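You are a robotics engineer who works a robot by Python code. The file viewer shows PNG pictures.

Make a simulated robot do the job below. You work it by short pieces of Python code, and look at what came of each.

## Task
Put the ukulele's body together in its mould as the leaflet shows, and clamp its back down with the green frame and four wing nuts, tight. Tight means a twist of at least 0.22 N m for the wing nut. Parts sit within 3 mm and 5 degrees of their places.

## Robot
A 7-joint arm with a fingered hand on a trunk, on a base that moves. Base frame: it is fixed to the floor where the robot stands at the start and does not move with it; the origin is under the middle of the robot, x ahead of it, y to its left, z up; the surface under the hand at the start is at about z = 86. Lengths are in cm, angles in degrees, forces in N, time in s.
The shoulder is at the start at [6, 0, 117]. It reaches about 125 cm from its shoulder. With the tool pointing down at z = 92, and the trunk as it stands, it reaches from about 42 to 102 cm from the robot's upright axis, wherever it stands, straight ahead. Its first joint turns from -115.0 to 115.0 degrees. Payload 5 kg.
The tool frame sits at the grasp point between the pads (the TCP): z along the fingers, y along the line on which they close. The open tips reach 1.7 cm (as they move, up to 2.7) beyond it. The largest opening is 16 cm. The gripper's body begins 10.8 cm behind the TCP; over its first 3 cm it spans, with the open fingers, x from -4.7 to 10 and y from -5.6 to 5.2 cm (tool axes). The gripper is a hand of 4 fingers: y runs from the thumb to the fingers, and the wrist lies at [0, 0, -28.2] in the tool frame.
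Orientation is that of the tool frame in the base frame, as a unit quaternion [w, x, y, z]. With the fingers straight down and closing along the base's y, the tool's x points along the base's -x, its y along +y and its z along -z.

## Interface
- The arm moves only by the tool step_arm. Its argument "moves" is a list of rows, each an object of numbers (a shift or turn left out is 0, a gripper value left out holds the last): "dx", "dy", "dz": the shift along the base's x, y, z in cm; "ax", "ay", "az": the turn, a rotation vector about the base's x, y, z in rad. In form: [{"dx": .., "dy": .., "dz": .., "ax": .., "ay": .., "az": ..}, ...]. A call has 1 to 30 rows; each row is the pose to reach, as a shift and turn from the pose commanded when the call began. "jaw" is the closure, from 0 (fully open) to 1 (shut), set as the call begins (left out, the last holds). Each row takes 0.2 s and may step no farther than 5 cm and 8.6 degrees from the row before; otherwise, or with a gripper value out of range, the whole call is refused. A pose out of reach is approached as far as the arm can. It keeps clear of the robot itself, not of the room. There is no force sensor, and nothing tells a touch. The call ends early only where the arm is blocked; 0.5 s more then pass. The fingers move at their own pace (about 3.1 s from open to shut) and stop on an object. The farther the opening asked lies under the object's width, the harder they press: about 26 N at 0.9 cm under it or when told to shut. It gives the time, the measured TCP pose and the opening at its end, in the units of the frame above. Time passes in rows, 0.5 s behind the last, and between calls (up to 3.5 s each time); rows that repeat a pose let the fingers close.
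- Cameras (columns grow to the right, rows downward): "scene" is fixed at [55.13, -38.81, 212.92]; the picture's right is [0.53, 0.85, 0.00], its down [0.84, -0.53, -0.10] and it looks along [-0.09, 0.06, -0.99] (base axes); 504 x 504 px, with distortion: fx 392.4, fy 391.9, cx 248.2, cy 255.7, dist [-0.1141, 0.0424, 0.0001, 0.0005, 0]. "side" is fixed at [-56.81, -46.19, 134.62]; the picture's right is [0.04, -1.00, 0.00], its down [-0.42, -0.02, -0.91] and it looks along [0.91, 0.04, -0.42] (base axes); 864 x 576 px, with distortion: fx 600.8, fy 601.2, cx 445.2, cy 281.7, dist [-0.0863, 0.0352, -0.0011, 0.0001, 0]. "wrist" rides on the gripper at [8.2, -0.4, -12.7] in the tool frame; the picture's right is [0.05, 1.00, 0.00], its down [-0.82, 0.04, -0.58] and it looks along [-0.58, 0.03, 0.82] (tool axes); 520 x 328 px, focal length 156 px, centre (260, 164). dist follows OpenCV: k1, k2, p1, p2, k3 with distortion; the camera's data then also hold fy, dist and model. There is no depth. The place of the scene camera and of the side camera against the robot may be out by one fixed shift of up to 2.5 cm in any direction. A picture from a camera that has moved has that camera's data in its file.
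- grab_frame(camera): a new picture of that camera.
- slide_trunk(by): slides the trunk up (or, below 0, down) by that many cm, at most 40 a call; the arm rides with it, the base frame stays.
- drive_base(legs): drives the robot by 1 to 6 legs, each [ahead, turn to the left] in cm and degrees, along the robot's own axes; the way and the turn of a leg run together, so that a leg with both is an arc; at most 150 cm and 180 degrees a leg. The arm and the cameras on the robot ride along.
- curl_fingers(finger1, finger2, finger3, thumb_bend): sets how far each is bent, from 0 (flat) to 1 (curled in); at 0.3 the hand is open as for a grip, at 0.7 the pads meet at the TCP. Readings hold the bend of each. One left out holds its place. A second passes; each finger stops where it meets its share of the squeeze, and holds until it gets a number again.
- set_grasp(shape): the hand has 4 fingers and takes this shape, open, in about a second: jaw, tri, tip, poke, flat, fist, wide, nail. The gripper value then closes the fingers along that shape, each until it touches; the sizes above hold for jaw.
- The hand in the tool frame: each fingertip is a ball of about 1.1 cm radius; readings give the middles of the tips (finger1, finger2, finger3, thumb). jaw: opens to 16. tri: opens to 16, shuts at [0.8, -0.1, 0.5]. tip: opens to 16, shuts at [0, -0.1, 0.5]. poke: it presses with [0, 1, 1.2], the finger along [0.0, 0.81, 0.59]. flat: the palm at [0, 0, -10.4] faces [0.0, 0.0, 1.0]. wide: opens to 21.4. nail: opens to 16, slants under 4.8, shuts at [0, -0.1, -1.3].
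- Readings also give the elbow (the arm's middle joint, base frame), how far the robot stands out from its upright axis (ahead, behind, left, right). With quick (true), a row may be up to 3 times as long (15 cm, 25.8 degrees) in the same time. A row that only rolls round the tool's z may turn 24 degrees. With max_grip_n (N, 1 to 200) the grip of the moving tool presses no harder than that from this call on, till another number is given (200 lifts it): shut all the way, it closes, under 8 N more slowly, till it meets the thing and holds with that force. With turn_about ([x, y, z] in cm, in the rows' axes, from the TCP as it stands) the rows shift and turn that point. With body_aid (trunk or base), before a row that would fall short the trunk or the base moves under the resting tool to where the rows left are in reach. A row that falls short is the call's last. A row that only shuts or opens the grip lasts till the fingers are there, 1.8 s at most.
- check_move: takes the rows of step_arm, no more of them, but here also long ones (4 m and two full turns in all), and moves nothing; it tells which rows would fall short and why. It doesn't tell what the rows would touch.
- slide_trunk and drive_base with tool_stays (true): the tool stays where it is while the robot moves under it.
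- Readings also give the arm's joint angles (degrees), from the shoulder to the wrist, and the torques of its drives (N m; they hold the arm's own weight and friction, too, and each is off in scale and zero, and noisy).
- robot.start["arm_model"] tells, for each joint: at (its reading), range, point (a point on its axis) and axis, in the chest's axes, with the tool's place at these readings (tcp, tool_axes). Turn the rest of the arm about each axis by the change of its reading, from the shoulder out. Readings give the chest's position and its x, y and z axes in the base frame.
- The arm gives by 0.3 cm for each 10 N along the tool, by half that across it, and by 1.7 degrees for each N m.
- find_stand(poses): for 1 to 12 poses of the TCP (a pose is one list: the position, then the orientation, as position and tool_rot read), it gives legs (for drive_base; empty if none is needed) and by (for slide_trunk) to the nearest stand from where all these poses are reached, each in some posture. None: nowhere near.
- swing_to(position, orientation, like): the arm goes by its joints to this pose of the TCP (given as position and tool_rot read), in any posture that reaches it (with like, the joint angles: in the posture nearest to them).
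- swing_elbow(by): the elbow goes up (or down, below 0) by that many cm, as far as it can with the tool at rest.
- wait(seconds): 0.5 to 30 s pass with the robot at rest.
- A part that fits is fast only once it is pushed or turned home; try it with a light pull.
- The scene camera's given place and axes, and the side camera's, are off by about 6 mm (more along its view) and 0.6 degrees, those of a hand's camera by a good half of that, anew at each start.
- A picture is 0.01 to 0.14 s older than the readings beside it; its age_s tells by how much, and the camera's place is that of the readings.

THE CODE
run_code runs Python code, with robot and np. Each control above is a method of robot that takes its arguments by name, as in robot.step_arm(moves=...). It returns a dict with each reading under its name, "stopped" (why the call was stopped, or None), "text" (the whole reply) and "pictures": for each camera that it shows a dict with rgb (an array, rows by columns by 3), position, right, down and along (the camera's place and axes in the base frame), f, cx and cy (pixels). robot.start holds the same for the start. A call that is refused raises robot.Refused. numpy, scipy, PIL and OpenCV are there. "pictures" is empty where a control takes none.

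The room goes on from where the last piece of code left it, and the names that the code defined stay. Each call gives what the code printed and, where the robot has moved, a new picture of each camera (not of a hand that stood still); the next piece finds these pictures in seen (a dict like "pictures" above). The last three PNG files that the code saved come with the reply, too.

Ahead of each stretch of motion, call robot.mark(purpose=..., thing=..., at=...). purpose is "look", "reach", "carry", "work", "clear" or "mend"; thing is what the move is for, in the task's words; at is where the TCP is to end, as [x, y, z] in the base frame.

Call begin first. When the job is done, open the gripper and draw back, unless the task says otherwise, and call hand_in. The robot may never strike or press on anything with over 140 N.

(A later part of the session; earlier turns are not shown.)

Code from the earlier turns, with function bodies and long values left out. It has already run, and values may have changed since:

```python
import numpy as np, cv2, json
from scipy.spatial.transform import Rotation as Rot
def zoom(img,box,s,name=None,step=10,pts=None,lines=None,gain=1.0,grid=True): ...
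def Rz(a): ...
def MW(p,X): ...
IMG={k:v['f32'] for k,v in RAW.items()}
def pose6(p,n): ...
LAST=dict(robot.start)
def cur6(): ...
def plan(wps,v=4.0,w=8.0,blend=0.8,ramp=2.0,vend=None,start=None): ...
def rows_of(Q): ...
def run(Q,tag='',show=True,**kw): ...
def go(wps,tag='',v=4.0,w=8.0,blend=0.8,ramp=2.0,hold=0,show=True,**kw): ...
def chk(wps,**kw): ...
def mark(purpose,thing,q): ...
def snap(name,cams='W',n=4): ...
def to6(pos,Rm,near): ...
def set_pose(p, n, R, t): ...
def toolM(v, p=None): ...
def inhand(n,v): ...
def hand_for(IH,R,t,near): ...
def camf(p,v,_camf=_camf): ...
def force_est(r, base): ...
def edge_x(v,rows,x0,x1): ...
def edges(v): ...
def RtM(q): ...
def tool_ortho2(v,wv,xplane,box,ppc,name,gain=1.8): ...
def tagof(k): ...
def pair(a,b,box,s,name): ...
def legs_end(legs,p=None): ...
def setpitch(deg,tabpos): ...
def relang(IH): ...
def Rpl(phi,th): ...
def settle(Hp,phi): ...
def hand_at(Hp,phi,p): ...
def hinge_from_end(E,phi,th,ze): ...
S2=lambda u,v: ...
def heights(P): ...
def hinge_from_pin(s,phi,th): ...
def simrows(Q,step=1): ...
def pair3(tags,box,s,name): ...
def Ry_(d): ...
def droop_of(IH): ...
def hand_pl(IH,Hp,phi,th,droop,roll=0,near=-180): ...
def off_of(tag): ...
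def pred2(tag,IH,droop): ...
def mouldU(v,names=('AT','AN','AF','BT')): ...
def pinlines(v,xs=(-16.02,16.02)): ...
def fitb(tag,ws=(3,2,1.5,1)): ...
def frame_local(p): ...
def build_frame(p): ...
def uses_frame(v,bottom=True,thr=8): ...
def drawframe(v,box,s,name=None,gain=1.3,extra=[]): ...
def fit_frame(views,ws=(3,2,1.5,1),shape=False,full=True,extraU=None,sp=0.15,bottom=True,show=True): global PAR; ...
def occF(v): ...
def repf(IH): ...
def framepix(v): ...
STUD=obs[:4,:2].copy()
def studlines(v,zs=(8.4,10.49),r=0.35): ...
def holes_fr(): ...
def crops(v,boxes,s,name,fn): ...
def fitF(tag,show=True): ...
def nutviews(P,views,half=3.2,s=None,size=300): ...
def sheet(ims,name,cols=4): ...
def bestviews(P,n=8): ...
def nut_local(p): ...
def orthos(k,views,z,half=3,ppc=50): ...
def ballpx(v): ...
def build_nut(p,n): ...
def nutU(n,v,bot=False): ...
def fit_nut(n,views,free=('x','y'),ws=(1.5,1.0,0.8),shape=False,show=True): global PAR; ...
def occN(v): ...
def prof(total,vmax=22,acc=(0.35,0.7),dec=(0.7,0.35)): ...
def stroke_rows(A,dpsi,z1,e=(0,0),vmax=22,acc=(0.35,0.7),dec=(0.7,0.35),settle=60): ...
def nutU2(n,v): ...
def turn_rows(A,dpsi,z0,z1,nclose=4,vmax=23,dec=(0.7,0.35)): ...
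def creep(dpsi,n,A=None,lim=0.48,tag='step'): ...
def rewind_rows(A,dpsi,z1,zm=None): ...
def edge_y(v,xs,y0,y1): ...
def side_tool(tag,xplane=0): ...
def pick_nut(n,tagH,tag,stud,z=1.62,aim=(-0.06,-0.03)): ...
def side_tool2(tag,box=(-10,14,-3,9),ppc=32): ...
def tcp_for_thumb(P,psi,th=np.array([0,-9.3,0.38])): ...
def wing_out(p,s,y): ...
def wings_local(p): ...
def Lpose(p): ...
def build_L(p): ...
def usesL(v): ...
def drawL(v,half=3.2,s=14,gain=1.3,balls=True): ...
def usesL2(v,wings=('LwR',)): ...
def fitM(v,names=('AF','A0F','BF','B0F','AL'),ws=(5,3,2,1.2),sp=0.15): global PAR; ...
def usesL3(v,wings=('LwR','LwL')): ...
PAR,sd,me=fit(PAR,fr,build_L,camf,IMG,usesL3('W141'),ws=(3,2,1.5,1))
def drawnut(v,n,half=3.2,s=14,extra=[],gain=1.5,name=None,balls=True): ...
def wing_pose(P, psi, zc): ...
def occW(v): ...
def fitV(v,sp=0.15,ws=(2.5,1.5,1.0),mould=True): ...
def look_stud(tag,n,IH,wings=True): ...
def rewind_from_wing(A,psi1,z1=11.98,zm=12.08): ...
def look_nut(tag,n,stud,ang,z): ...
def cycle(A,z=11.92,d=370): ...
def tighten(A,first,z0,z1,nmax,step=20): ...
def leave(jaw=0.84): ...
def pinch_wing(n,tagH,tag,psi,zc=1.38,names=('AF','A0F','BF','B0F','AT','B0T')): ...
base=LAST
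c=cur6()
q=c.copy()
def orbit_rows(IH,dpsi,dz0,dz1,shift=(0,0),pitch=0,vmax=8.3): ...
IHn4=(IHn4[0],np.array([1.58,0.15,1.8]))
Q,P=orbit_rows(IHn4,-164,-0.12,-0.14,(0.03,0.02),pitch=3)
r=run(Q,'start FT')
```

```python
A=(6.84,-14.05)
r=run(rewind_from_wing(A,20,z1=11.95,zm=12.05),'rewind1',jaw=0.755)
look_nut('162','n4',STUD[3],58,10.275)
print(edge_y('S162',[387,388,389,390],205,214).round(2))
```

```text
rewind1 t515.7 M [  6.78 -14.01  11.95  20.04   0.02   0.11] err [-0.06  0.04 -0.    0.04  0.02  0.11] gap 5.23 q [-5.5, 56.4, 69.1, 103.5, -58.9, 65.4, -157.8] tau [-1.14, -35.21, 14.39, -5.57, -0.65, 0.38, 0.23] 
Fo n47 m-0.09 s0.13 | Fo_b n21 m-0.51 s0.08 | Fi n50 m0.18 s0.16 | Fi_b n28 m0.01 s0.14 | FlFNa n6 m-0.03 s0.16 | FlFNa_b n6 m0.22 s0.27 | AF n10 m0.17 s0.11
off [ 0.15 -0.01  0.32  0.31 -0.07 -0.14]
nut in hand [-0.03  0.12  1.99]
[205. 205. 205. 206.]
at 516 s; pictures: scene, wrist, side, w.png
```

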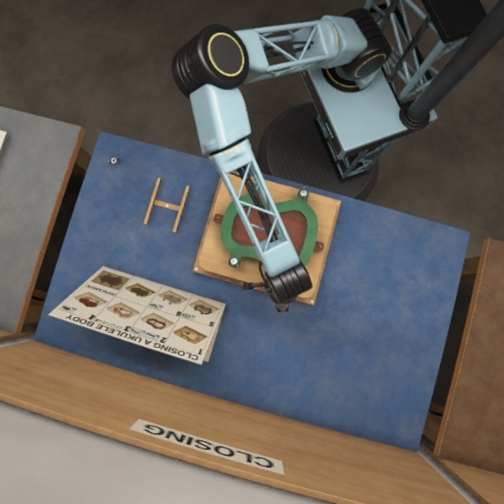

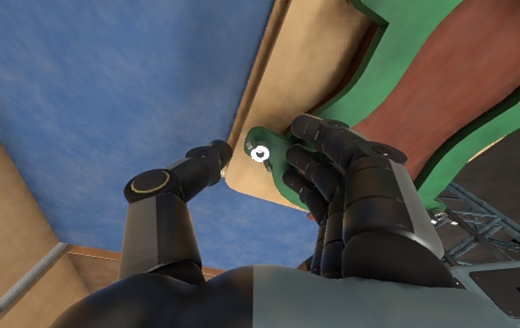

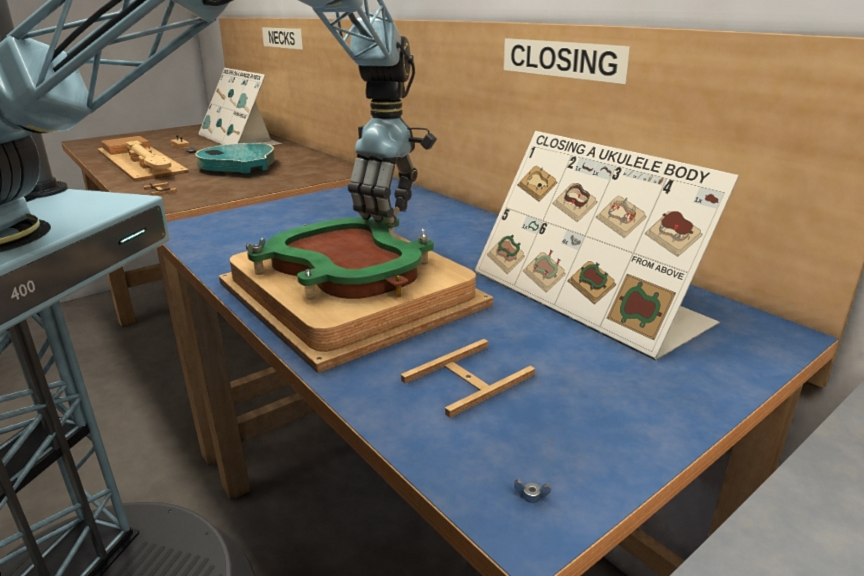

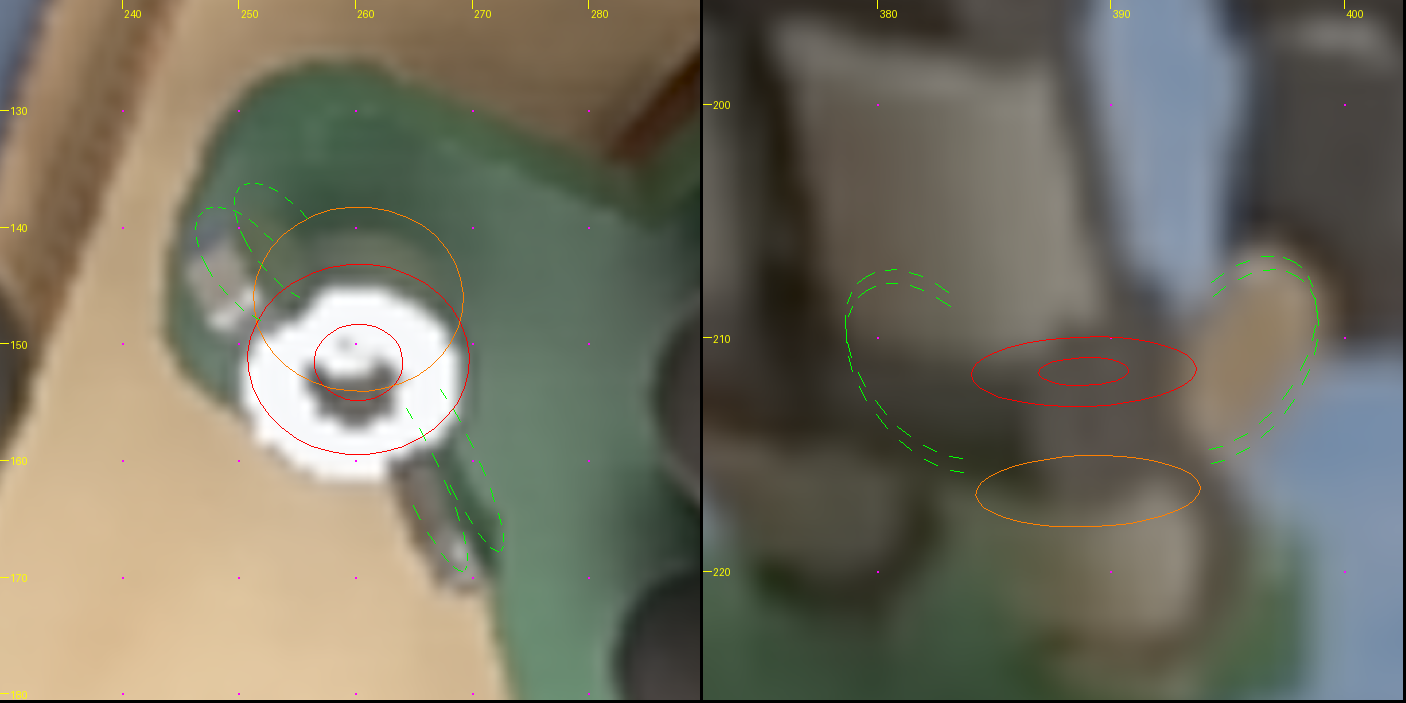

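```python
A=(6.86,-14.02)
cycle(A,z=11.92); snap('163','W',4)
cycle(A,z=11.9); snap('164','W',4)
cycle(A,z=11.88)
look_nut('165','n4',STUD[3],58,9.9)
sheet([zoom(IMG[v],(243,133,276,173),11,None,gain=1.0,step=5) for v in('W163','W164','W165','W154')],'a.png',4)
```

```text
turn t521.9 M [   6.85  -13.83   12.04 -350.11    0.11   -0.03] err [-0.01  0.19  0.12 -0.11  0.11 -0.03] gap 1.5 q [-60.6, 33.4, -12.6, 103.6, 10.1, 44.1, 159.5] tau [0.06, -34.78, -2.17, -10.71, -1.07, 0.42, 0.16] 
rewind t527.9 M [  6.82 -13.86  12.06  20.3    0.02   0.11] err [-0.04  0.16  0.08  0.3   0.02  0.11] gap 5.22 q [-5.3, 56.4, 69.4, 103.6, -59.1, 65.6, -157.9] tau [-0.95, -33.81, 14.68, -6.57, -0.63, 0.49, 0.23] 
turn t534.0 M [   6.93  -13.84   12.15 -350.11   -0.08    0.14] err [ 0.07  0.18  0.25 -0.11 -0.08  0.14] gap 1.68 q [-61.7, 33.5, -13.9, 103.8, 10.8, 43.8, 159.0] tau [-0.69, -34.95, -2.4, -10.97, -0.88, 0.57, 0.21] 
rewind t539.3 M [  6.88 -14.06  12.03  20.04   0.23  -0.04] err [ 0.02 -0.04  0.07  0.04  0.23 -0.04] gap 5.17 q [-5.4, 56.8, 69.6, 103.4, -59.1, 66.0, -157.8] tau [-1.14, -34.89, 14.14, -6.78, -0.57, 0.48, 0.22] 
turn t545.5 M [   6.77  -13.87   11.84 -350.37    0.22   -0.06] err [-0.09  0.15 -0.04 -0.37  0.22 -0.06] gap 1.58 q [-61.1, 33.6, -13.4, 103.5, 10.7, 44.3, 159.1] tau [1.27, -35.46, -3.37, -10.92, -1.16, 0.12, 0.25] 
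rewind t551.1 M [  6.82 -13.86  11.89  20.14   0.25   0.07] err [-0.04  0.16 -0.05  0.14  0.25  0.07] gap 5.27 q [-5.3, 56.8, 69.6, 103.5, -59.3, 65.8, -157.6] tau [0.01, -34.05, 14.51, -5.87, -0.76, 0.45, 0.3] 
Fo n48 m-0.12 s0.16 | Fo_b n21 m-0.50 s0.12 | Fi n50 m0.17 s0.13 | Fi_b n28 m-0.02 s0.14 | FlFNa n6 m-0.04 s0.10 | FlFNa_b n6 m0.26 s0.21 | FeNT n5 m-0.21 s0.19 | AF n10 m0.15 s0.17
off [ 0.22  0.05  0.34  0.3  -0.01 -0.31]
nut in hand [0.09 0.07 2.38]
at 551 s; pictures: scene, wrist, side, w.png, a.png
```

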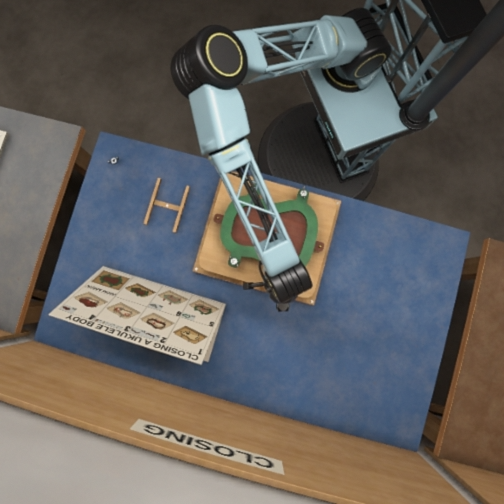

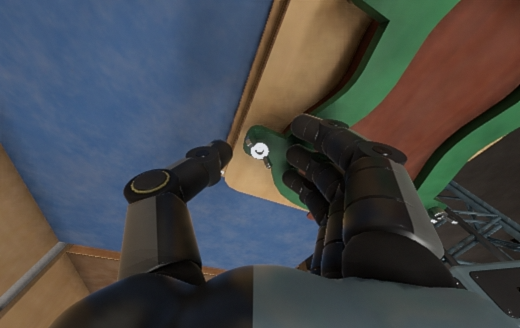

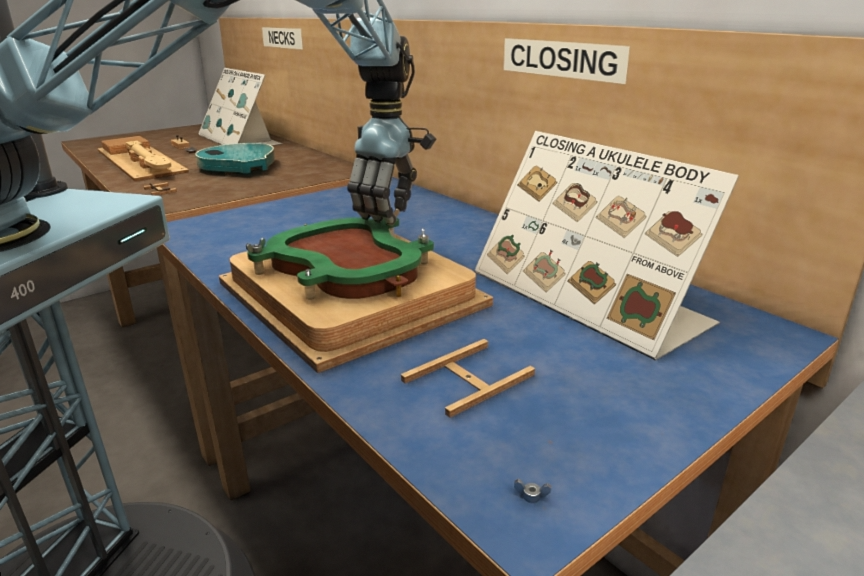

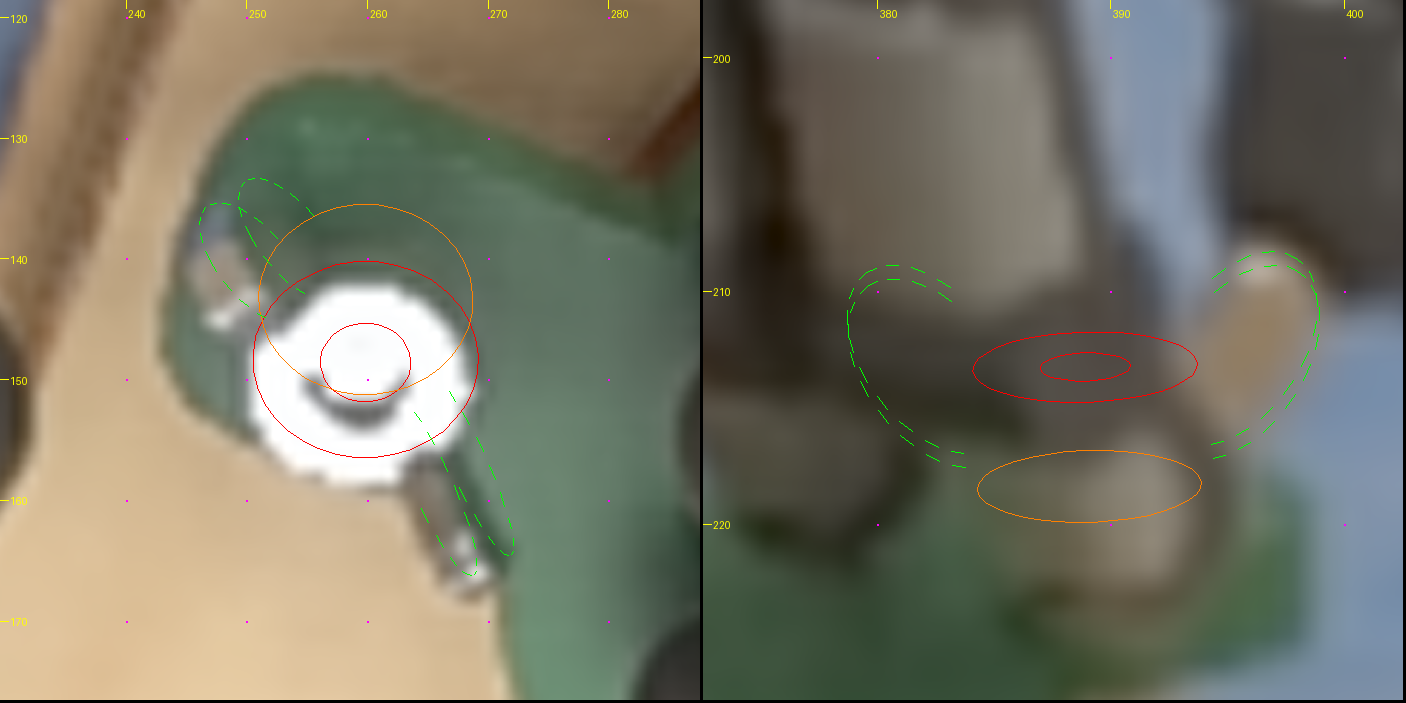

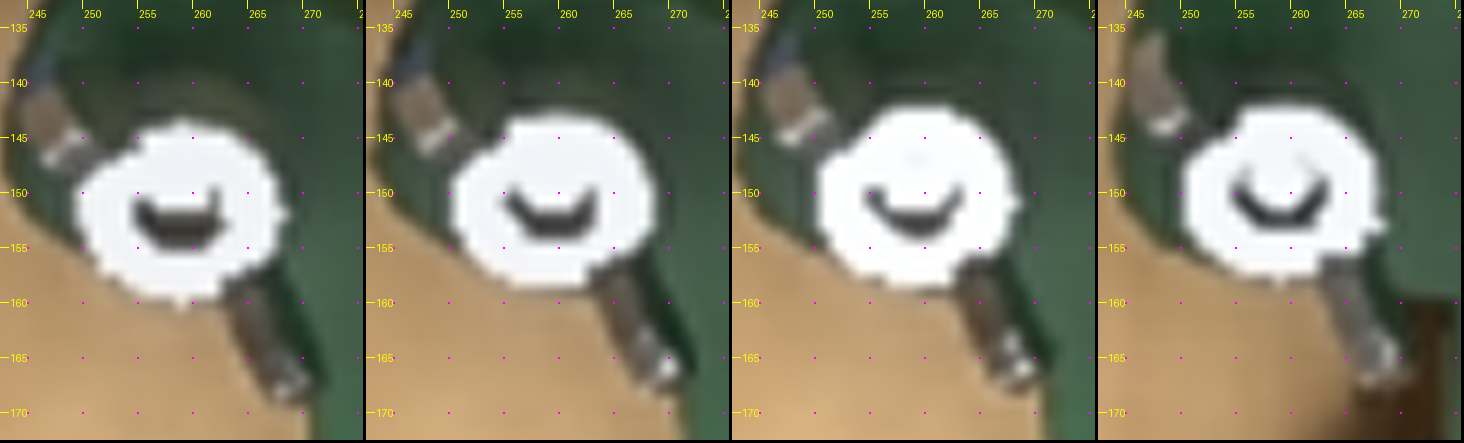

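```python
ok=tighten(A,220,11.88,11.82,8); print(ok)
snap('166','W',8); snap('166','SC',6)
zoom(IMG['W166'],(225,120,295,185),12,'w.png',gain=1.8)
```

```text
last turn t556.1 M [   6.79  -13.94   11.82 -200.24   -0.27   -0.24] err [-0.07  0.08 -0.   -0.24 -0.27 -0.24] gap 1.46 q [-33.0, 35.0, 23.7, 103.9, -18.8, 44.8, 33.1] tau [0.36, -34.69, 4.39, -10.34, -0.79, 0.41, 0.14] 
psi -220.0 err [-0.07  0.08  0.05 -0.06 -0.32 -0.02] j7 50.1 tau [-1.43, -34.83, 4.4, -10.64, -0.51, 0.2, 0.1] gap 1.4 [0.02, 1.8, 0.68] [0.01, -2.05, 0.38]
psi -240.0 err [-0.1   0.09  0.02  0.03 -0.18 -0.14] j7 66.8 tau [0.3, -34.35, 1.66, -10.89, -1.02, 0.27, 0.15] gap 1.4 [0.02, 1.8, 0.68] [0.01, -2.05, 0.38]
psi -260.0 err [-0.08  0.12  0.02  0.27 -0.2  -0.11] j7 83.1 tau [-1.41, -34.93, 1.11, -10.86, -0.63, -0.21, 0.31] gap 1.4 [0.04, 1.89, 0.65] [0.04, -2.08, 0.48]
psi -280.0 err [ 0.04  0.13  0.08  0.29  0.29 -0.14] j7 99.8 tau [0.87, -35.49, 0.18, -12.36, -0.78, -0.89, 0.61] gap 1.44 [-0.01, 2.02, 0.65] [0.01, -2.23, 0.52]
held [0.61, 0.65, 0.57] twist 0.42
True
at 560 s; pictures: scene, wrist, side, w.png
```

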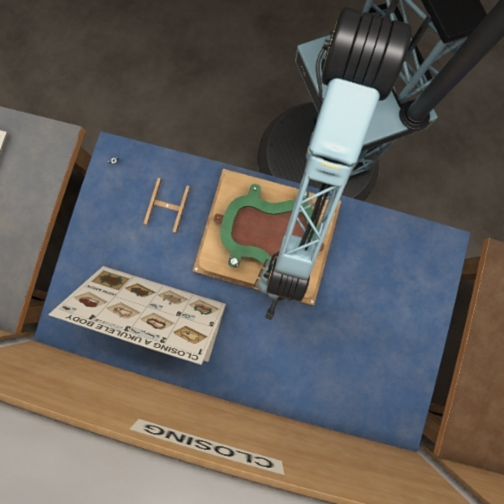

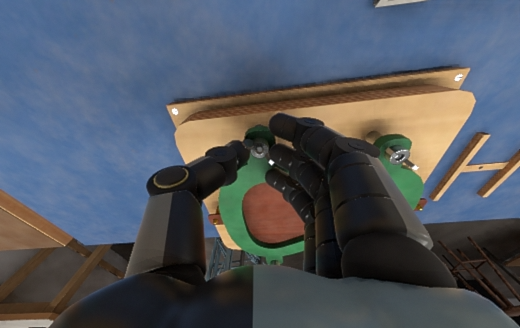

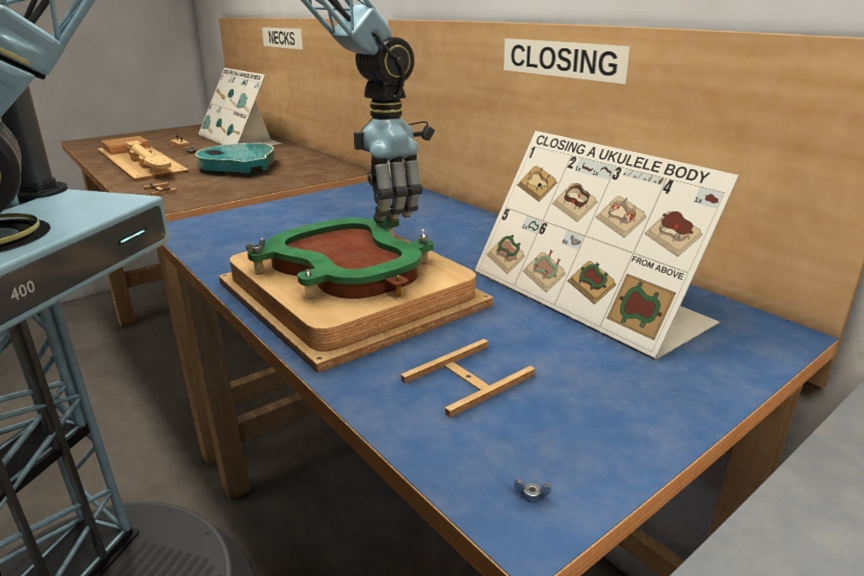

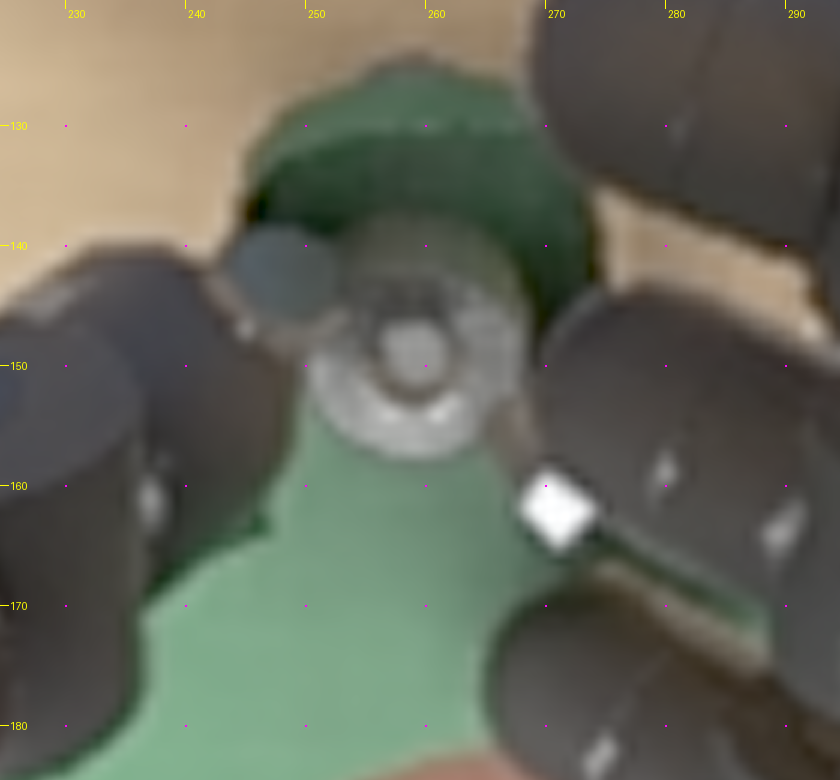

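```python
LEAN=np.radians(4.0)
r=leave()
set_pose(PAR,'n1',Rz(np.radians(37)),np.array([-56.33,10.82,0]))
q=wing_pose(pose6(PAR,'n1')[1],-142,1.35); qh=q-np.array([0.15,0.03,0.15,0.15,-0.15,-0.15]); qh[2]=4.5
mark('reach','wing nut',q)
Q=chk([[-5,-7,15.4,-228,0,0],[-30,2,14.5,-185,-1,-1],[qh[0]+2,qh[1]-0.6,8.5,-144,*qh[4:]],qh],v=4.0,w=8.0,blend=0.8)
r=run(Q,'over n1',jaw=0.91,max_grip_n=20); print(r['fingertips'])
snap('167','W',8); snap('167','SC',8); fit_nut('n1',['W167'],ws=(2.5,1.5,1,0.8)); print(inhand('n1','W167')[1].round(3),off_of('167').round(2))
c=camf(PAR,'S167'); Rt,tt=toolM('W167'); an=np.linspace(0,2*np.pi,25)
BL=[(c.proj(MW(PAR,Rt@np.array(f)+tt)+rr*(np.outer(np.cos(an),c.R[0])+np.outer(np.sin(an),c.R[1]))),(255,0,255)) for f,rr in zip(r['fingertips'],(1,1,1,1.17))]
sheet([drawnut('W167','n1',half=4,s=14),drawnut('S167','n1',half=7,s=14,extra=BL)],'w.png',2)
```

```text
off nut t561.8 M [   6.89  -13.9    14.82 -250.99   -0.35    0.32] err [ 0.03  0.12  0.1   0.01 -0.35  0.32] gap 3.52 q [-41.8, 31.1, 12.3, 103.2, -9.2, 46.3, 76.4] tau [-0.12, -35.13, 2.65, -10.75, -0.65, 0.32, 0.17] 
20 rows: every row is in reach
over n1 t566.4 M [ -57.75    9.97    4.61 -142.35   -3.07   -2.53] err [-0.07  0.08  0.11 -0.2  -0.07 -0.22] gap 1.95 q [25.4, 55.4, 32.3, 79.3, -27.8, 53.9, -79.1] tau [0.21, -44.09, 7.9, -10.27, -0.58, 0.33, 0.24] 
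[[3.05, 2.02, 0.71], [0.1, 1.98, 0.56], [-3.01, 2.07, 0.66], [0.02, -2.16, 0.38]]
n1top/W167 n26 m0.49 s0.13 | n1hole/W167 n37 m-0.15 s0.10 | 
{'n1x': (-56.454, 0.009), 'n1y': (10.992, 0.008)}
[ 1.585 -0.441  4.626] [ 0.03  0.03  0.14 -0.3  -0.1  -0.27]
at 566 s; pictures: scene, wrist, side, w.png
```

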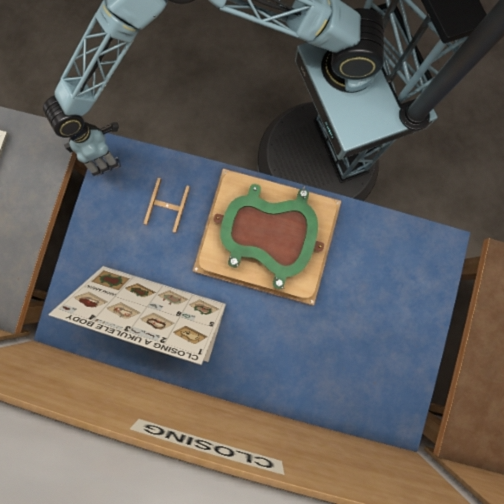

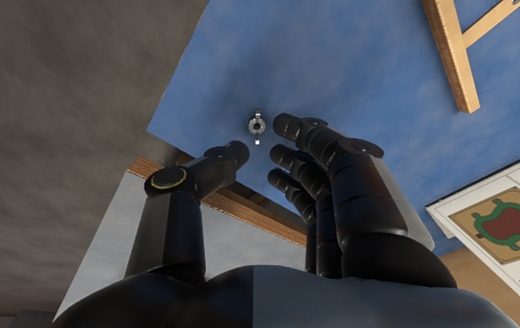

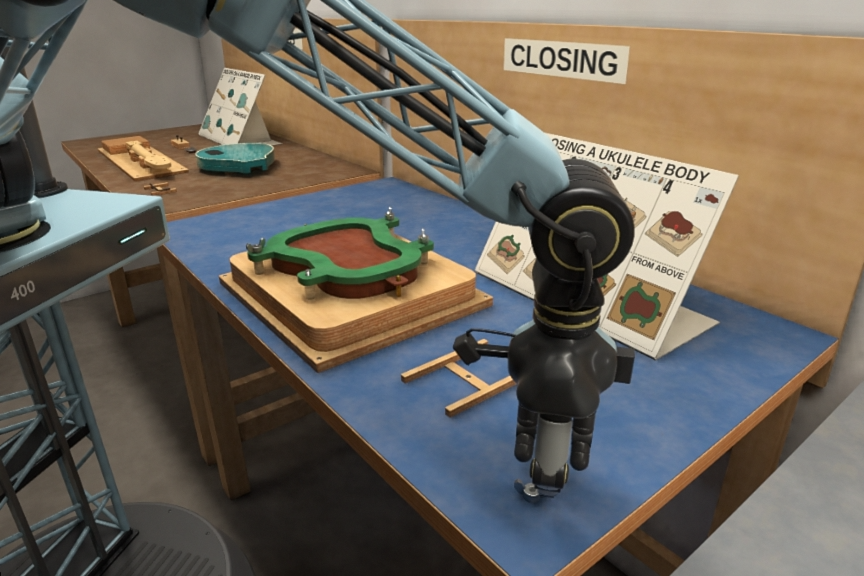

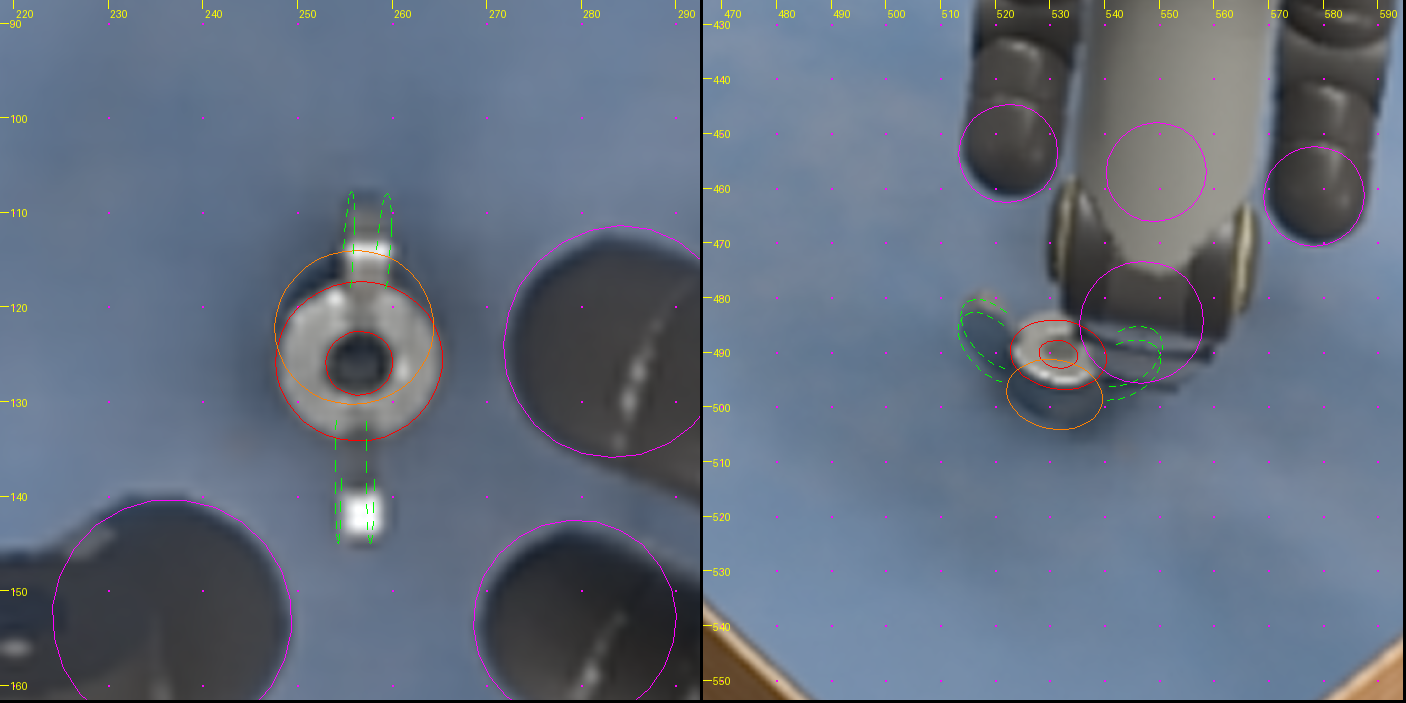

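```python
PAR['n1a']=np.radians(38.5)
pinch_wing('n1','167','168',-140.5,zc=1.27,names=None)
```

```text
[ -57.67   10.03    1.63 -140.6    -3.02   -2.38]
down at wing t567.9 M [ -57.86   10.16    1.99 -140.56   -2.8    -2.47] err [-0.19  0.13  0.36  0.04  0.23 -0.09] gap 1.96 q [25.1, 57.4, 31.7, 79.1, -28.9, 52.5, -80.5] tau [-1.41, -40.79, 7.51, -7.98, -0.47, 0.15, 0.22] 
[[3.05, 2.02, 0.71], [0.1, 1.98, 0.56], [-3.01, 2.07, 0.66], [0.0, -2.18, 0.34]]
pinch wing t568.9 M [ -57.84   10.      1.6  -140.56   -3.14   -2.58] err [-0.18 -0.03 -0.03  0.04 -0.12 -0.19] gap 2.88 q [25.3, 57.5, 31.9, 79.3, -28.8, 52.1, -80.6] tau [-0.48, -43.42, 9.09, -10.83, -0.33, 0.49, 0.24] 
[[3.05, 2.02, 0.71], [-0.08, 1.15, 0.28], [-3.01, 2.07, 0.66], [0.03, -1.1, 0.09]] [0.65, 0.71, 0.65, 0.69]
n1top/W168 n25 m0.32 s0.21 | n1hole/W168 n33 m-0.18 s0.25 | 
{'n1x': (-56.378, 0.008), 'n1y': (10.881, 0.008)}
in hand [1.599 0.038 1.691] tip heights [np.float64(1.12), np.float64(1.49), np.float64(1.17), np.float64(1.51)]
at 569 s; pictures: scene, wrist, side, w.png
```

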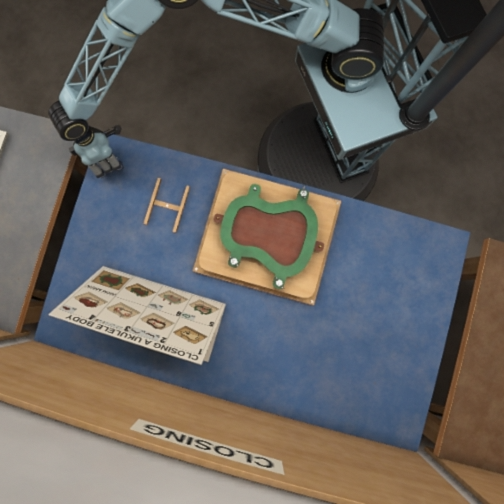

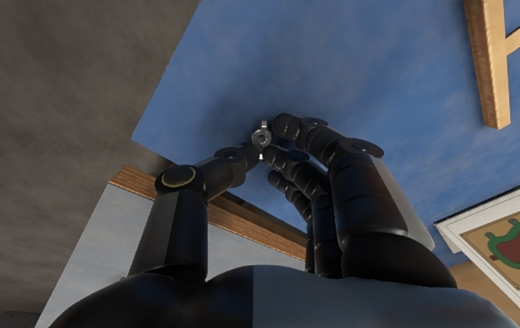

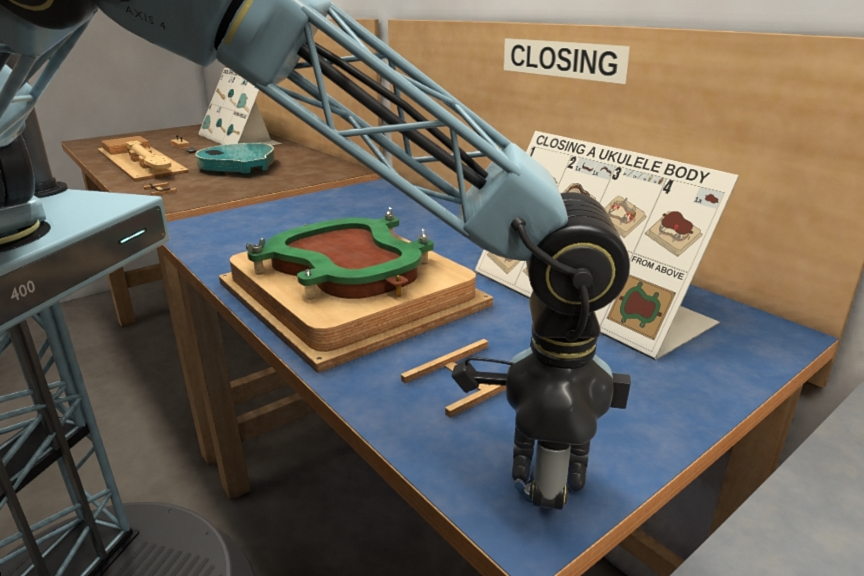

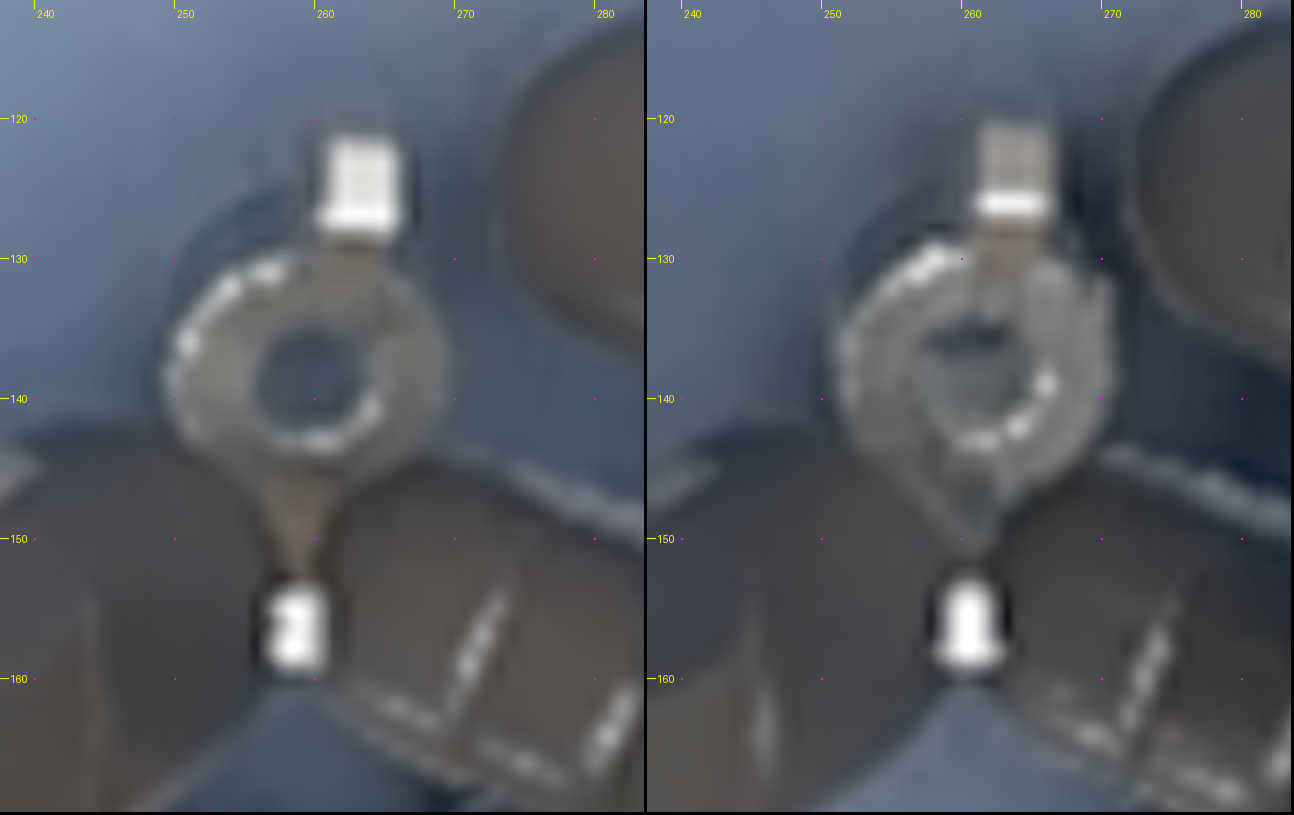

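```python
IHn1=(inhand('n1','W168')[0],np.array([1.54,0.03,1.82]))
qt=hand_for(IHn1,Rz(PAR['n1a']),np.array([-7.5,11.44,12.6]),-140); print(qt.round(2))
qc=qt-np.array([0.08,0.05,0.1,0.2,0,0]); c=cur6()
mark('carry','wing nut',qt-np.array([0,0,2.2,0,0,0]))
Q0=np.array([c]*3); Q0[:,2]=[1.95,2.5,3.3]
Q1=plan([[c[0]+1.0,c[1],6,*c[3:]],[-27,10.4,14.6,*qc[3:]],qc],v=3.3,blend=0.8,ramp=2.5,start=Q0[-1])
r=run(np.vstack([Q0,Q1]),'over NN'); print(r['fingertips'],r["joints allow a turn about the tool's z of"])
look_stud('169','n1',IHn1)
```

```text
[  -8.79   10.58   14.41 -140.51   -3.17   -2.63]
over NN t573.7 M [  -8.74   10.56   14.44 -140.72   -3.15   -2.69] err [ 0.13  0.02  0.13 -0.02  0.02 -0.06] gap 2.87 q [13.8, 17.4, 45.2, 134.2, -15.9, 32.5, -49.5] tau [-0.45, -18.22, 4.13, -8.97, -0.5, 0.4, 0.24] 
[[3.05, 2.02, 0.71], [-0.08, 1.15, 0.28], [-3.01, 2.07, 0.66], [0.03, -1.1, 0.09]] [300.0, -170.0]
Fo n57 m-0.05 s0.24 | Fo_b n22 m-0.26 s0.18 | Fi n87 m0.06 s0.13 | Fi_b n58 m0.01 s0.26 | FhFT n11 m0.16 s0.62 | FlFTa n7 m0.04 s0.12 | AT n11 m-0.37 s0.21 | AN n15 m-0.06 s0.33
off [ 0.25  0.15  0.18  0.26 -0.14  0.02]
in hand [1.495 0.084 1.824] nut [-7.33 11.46 12.68]
at 574 s; pictures: scene, wrist, side, w.png
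```

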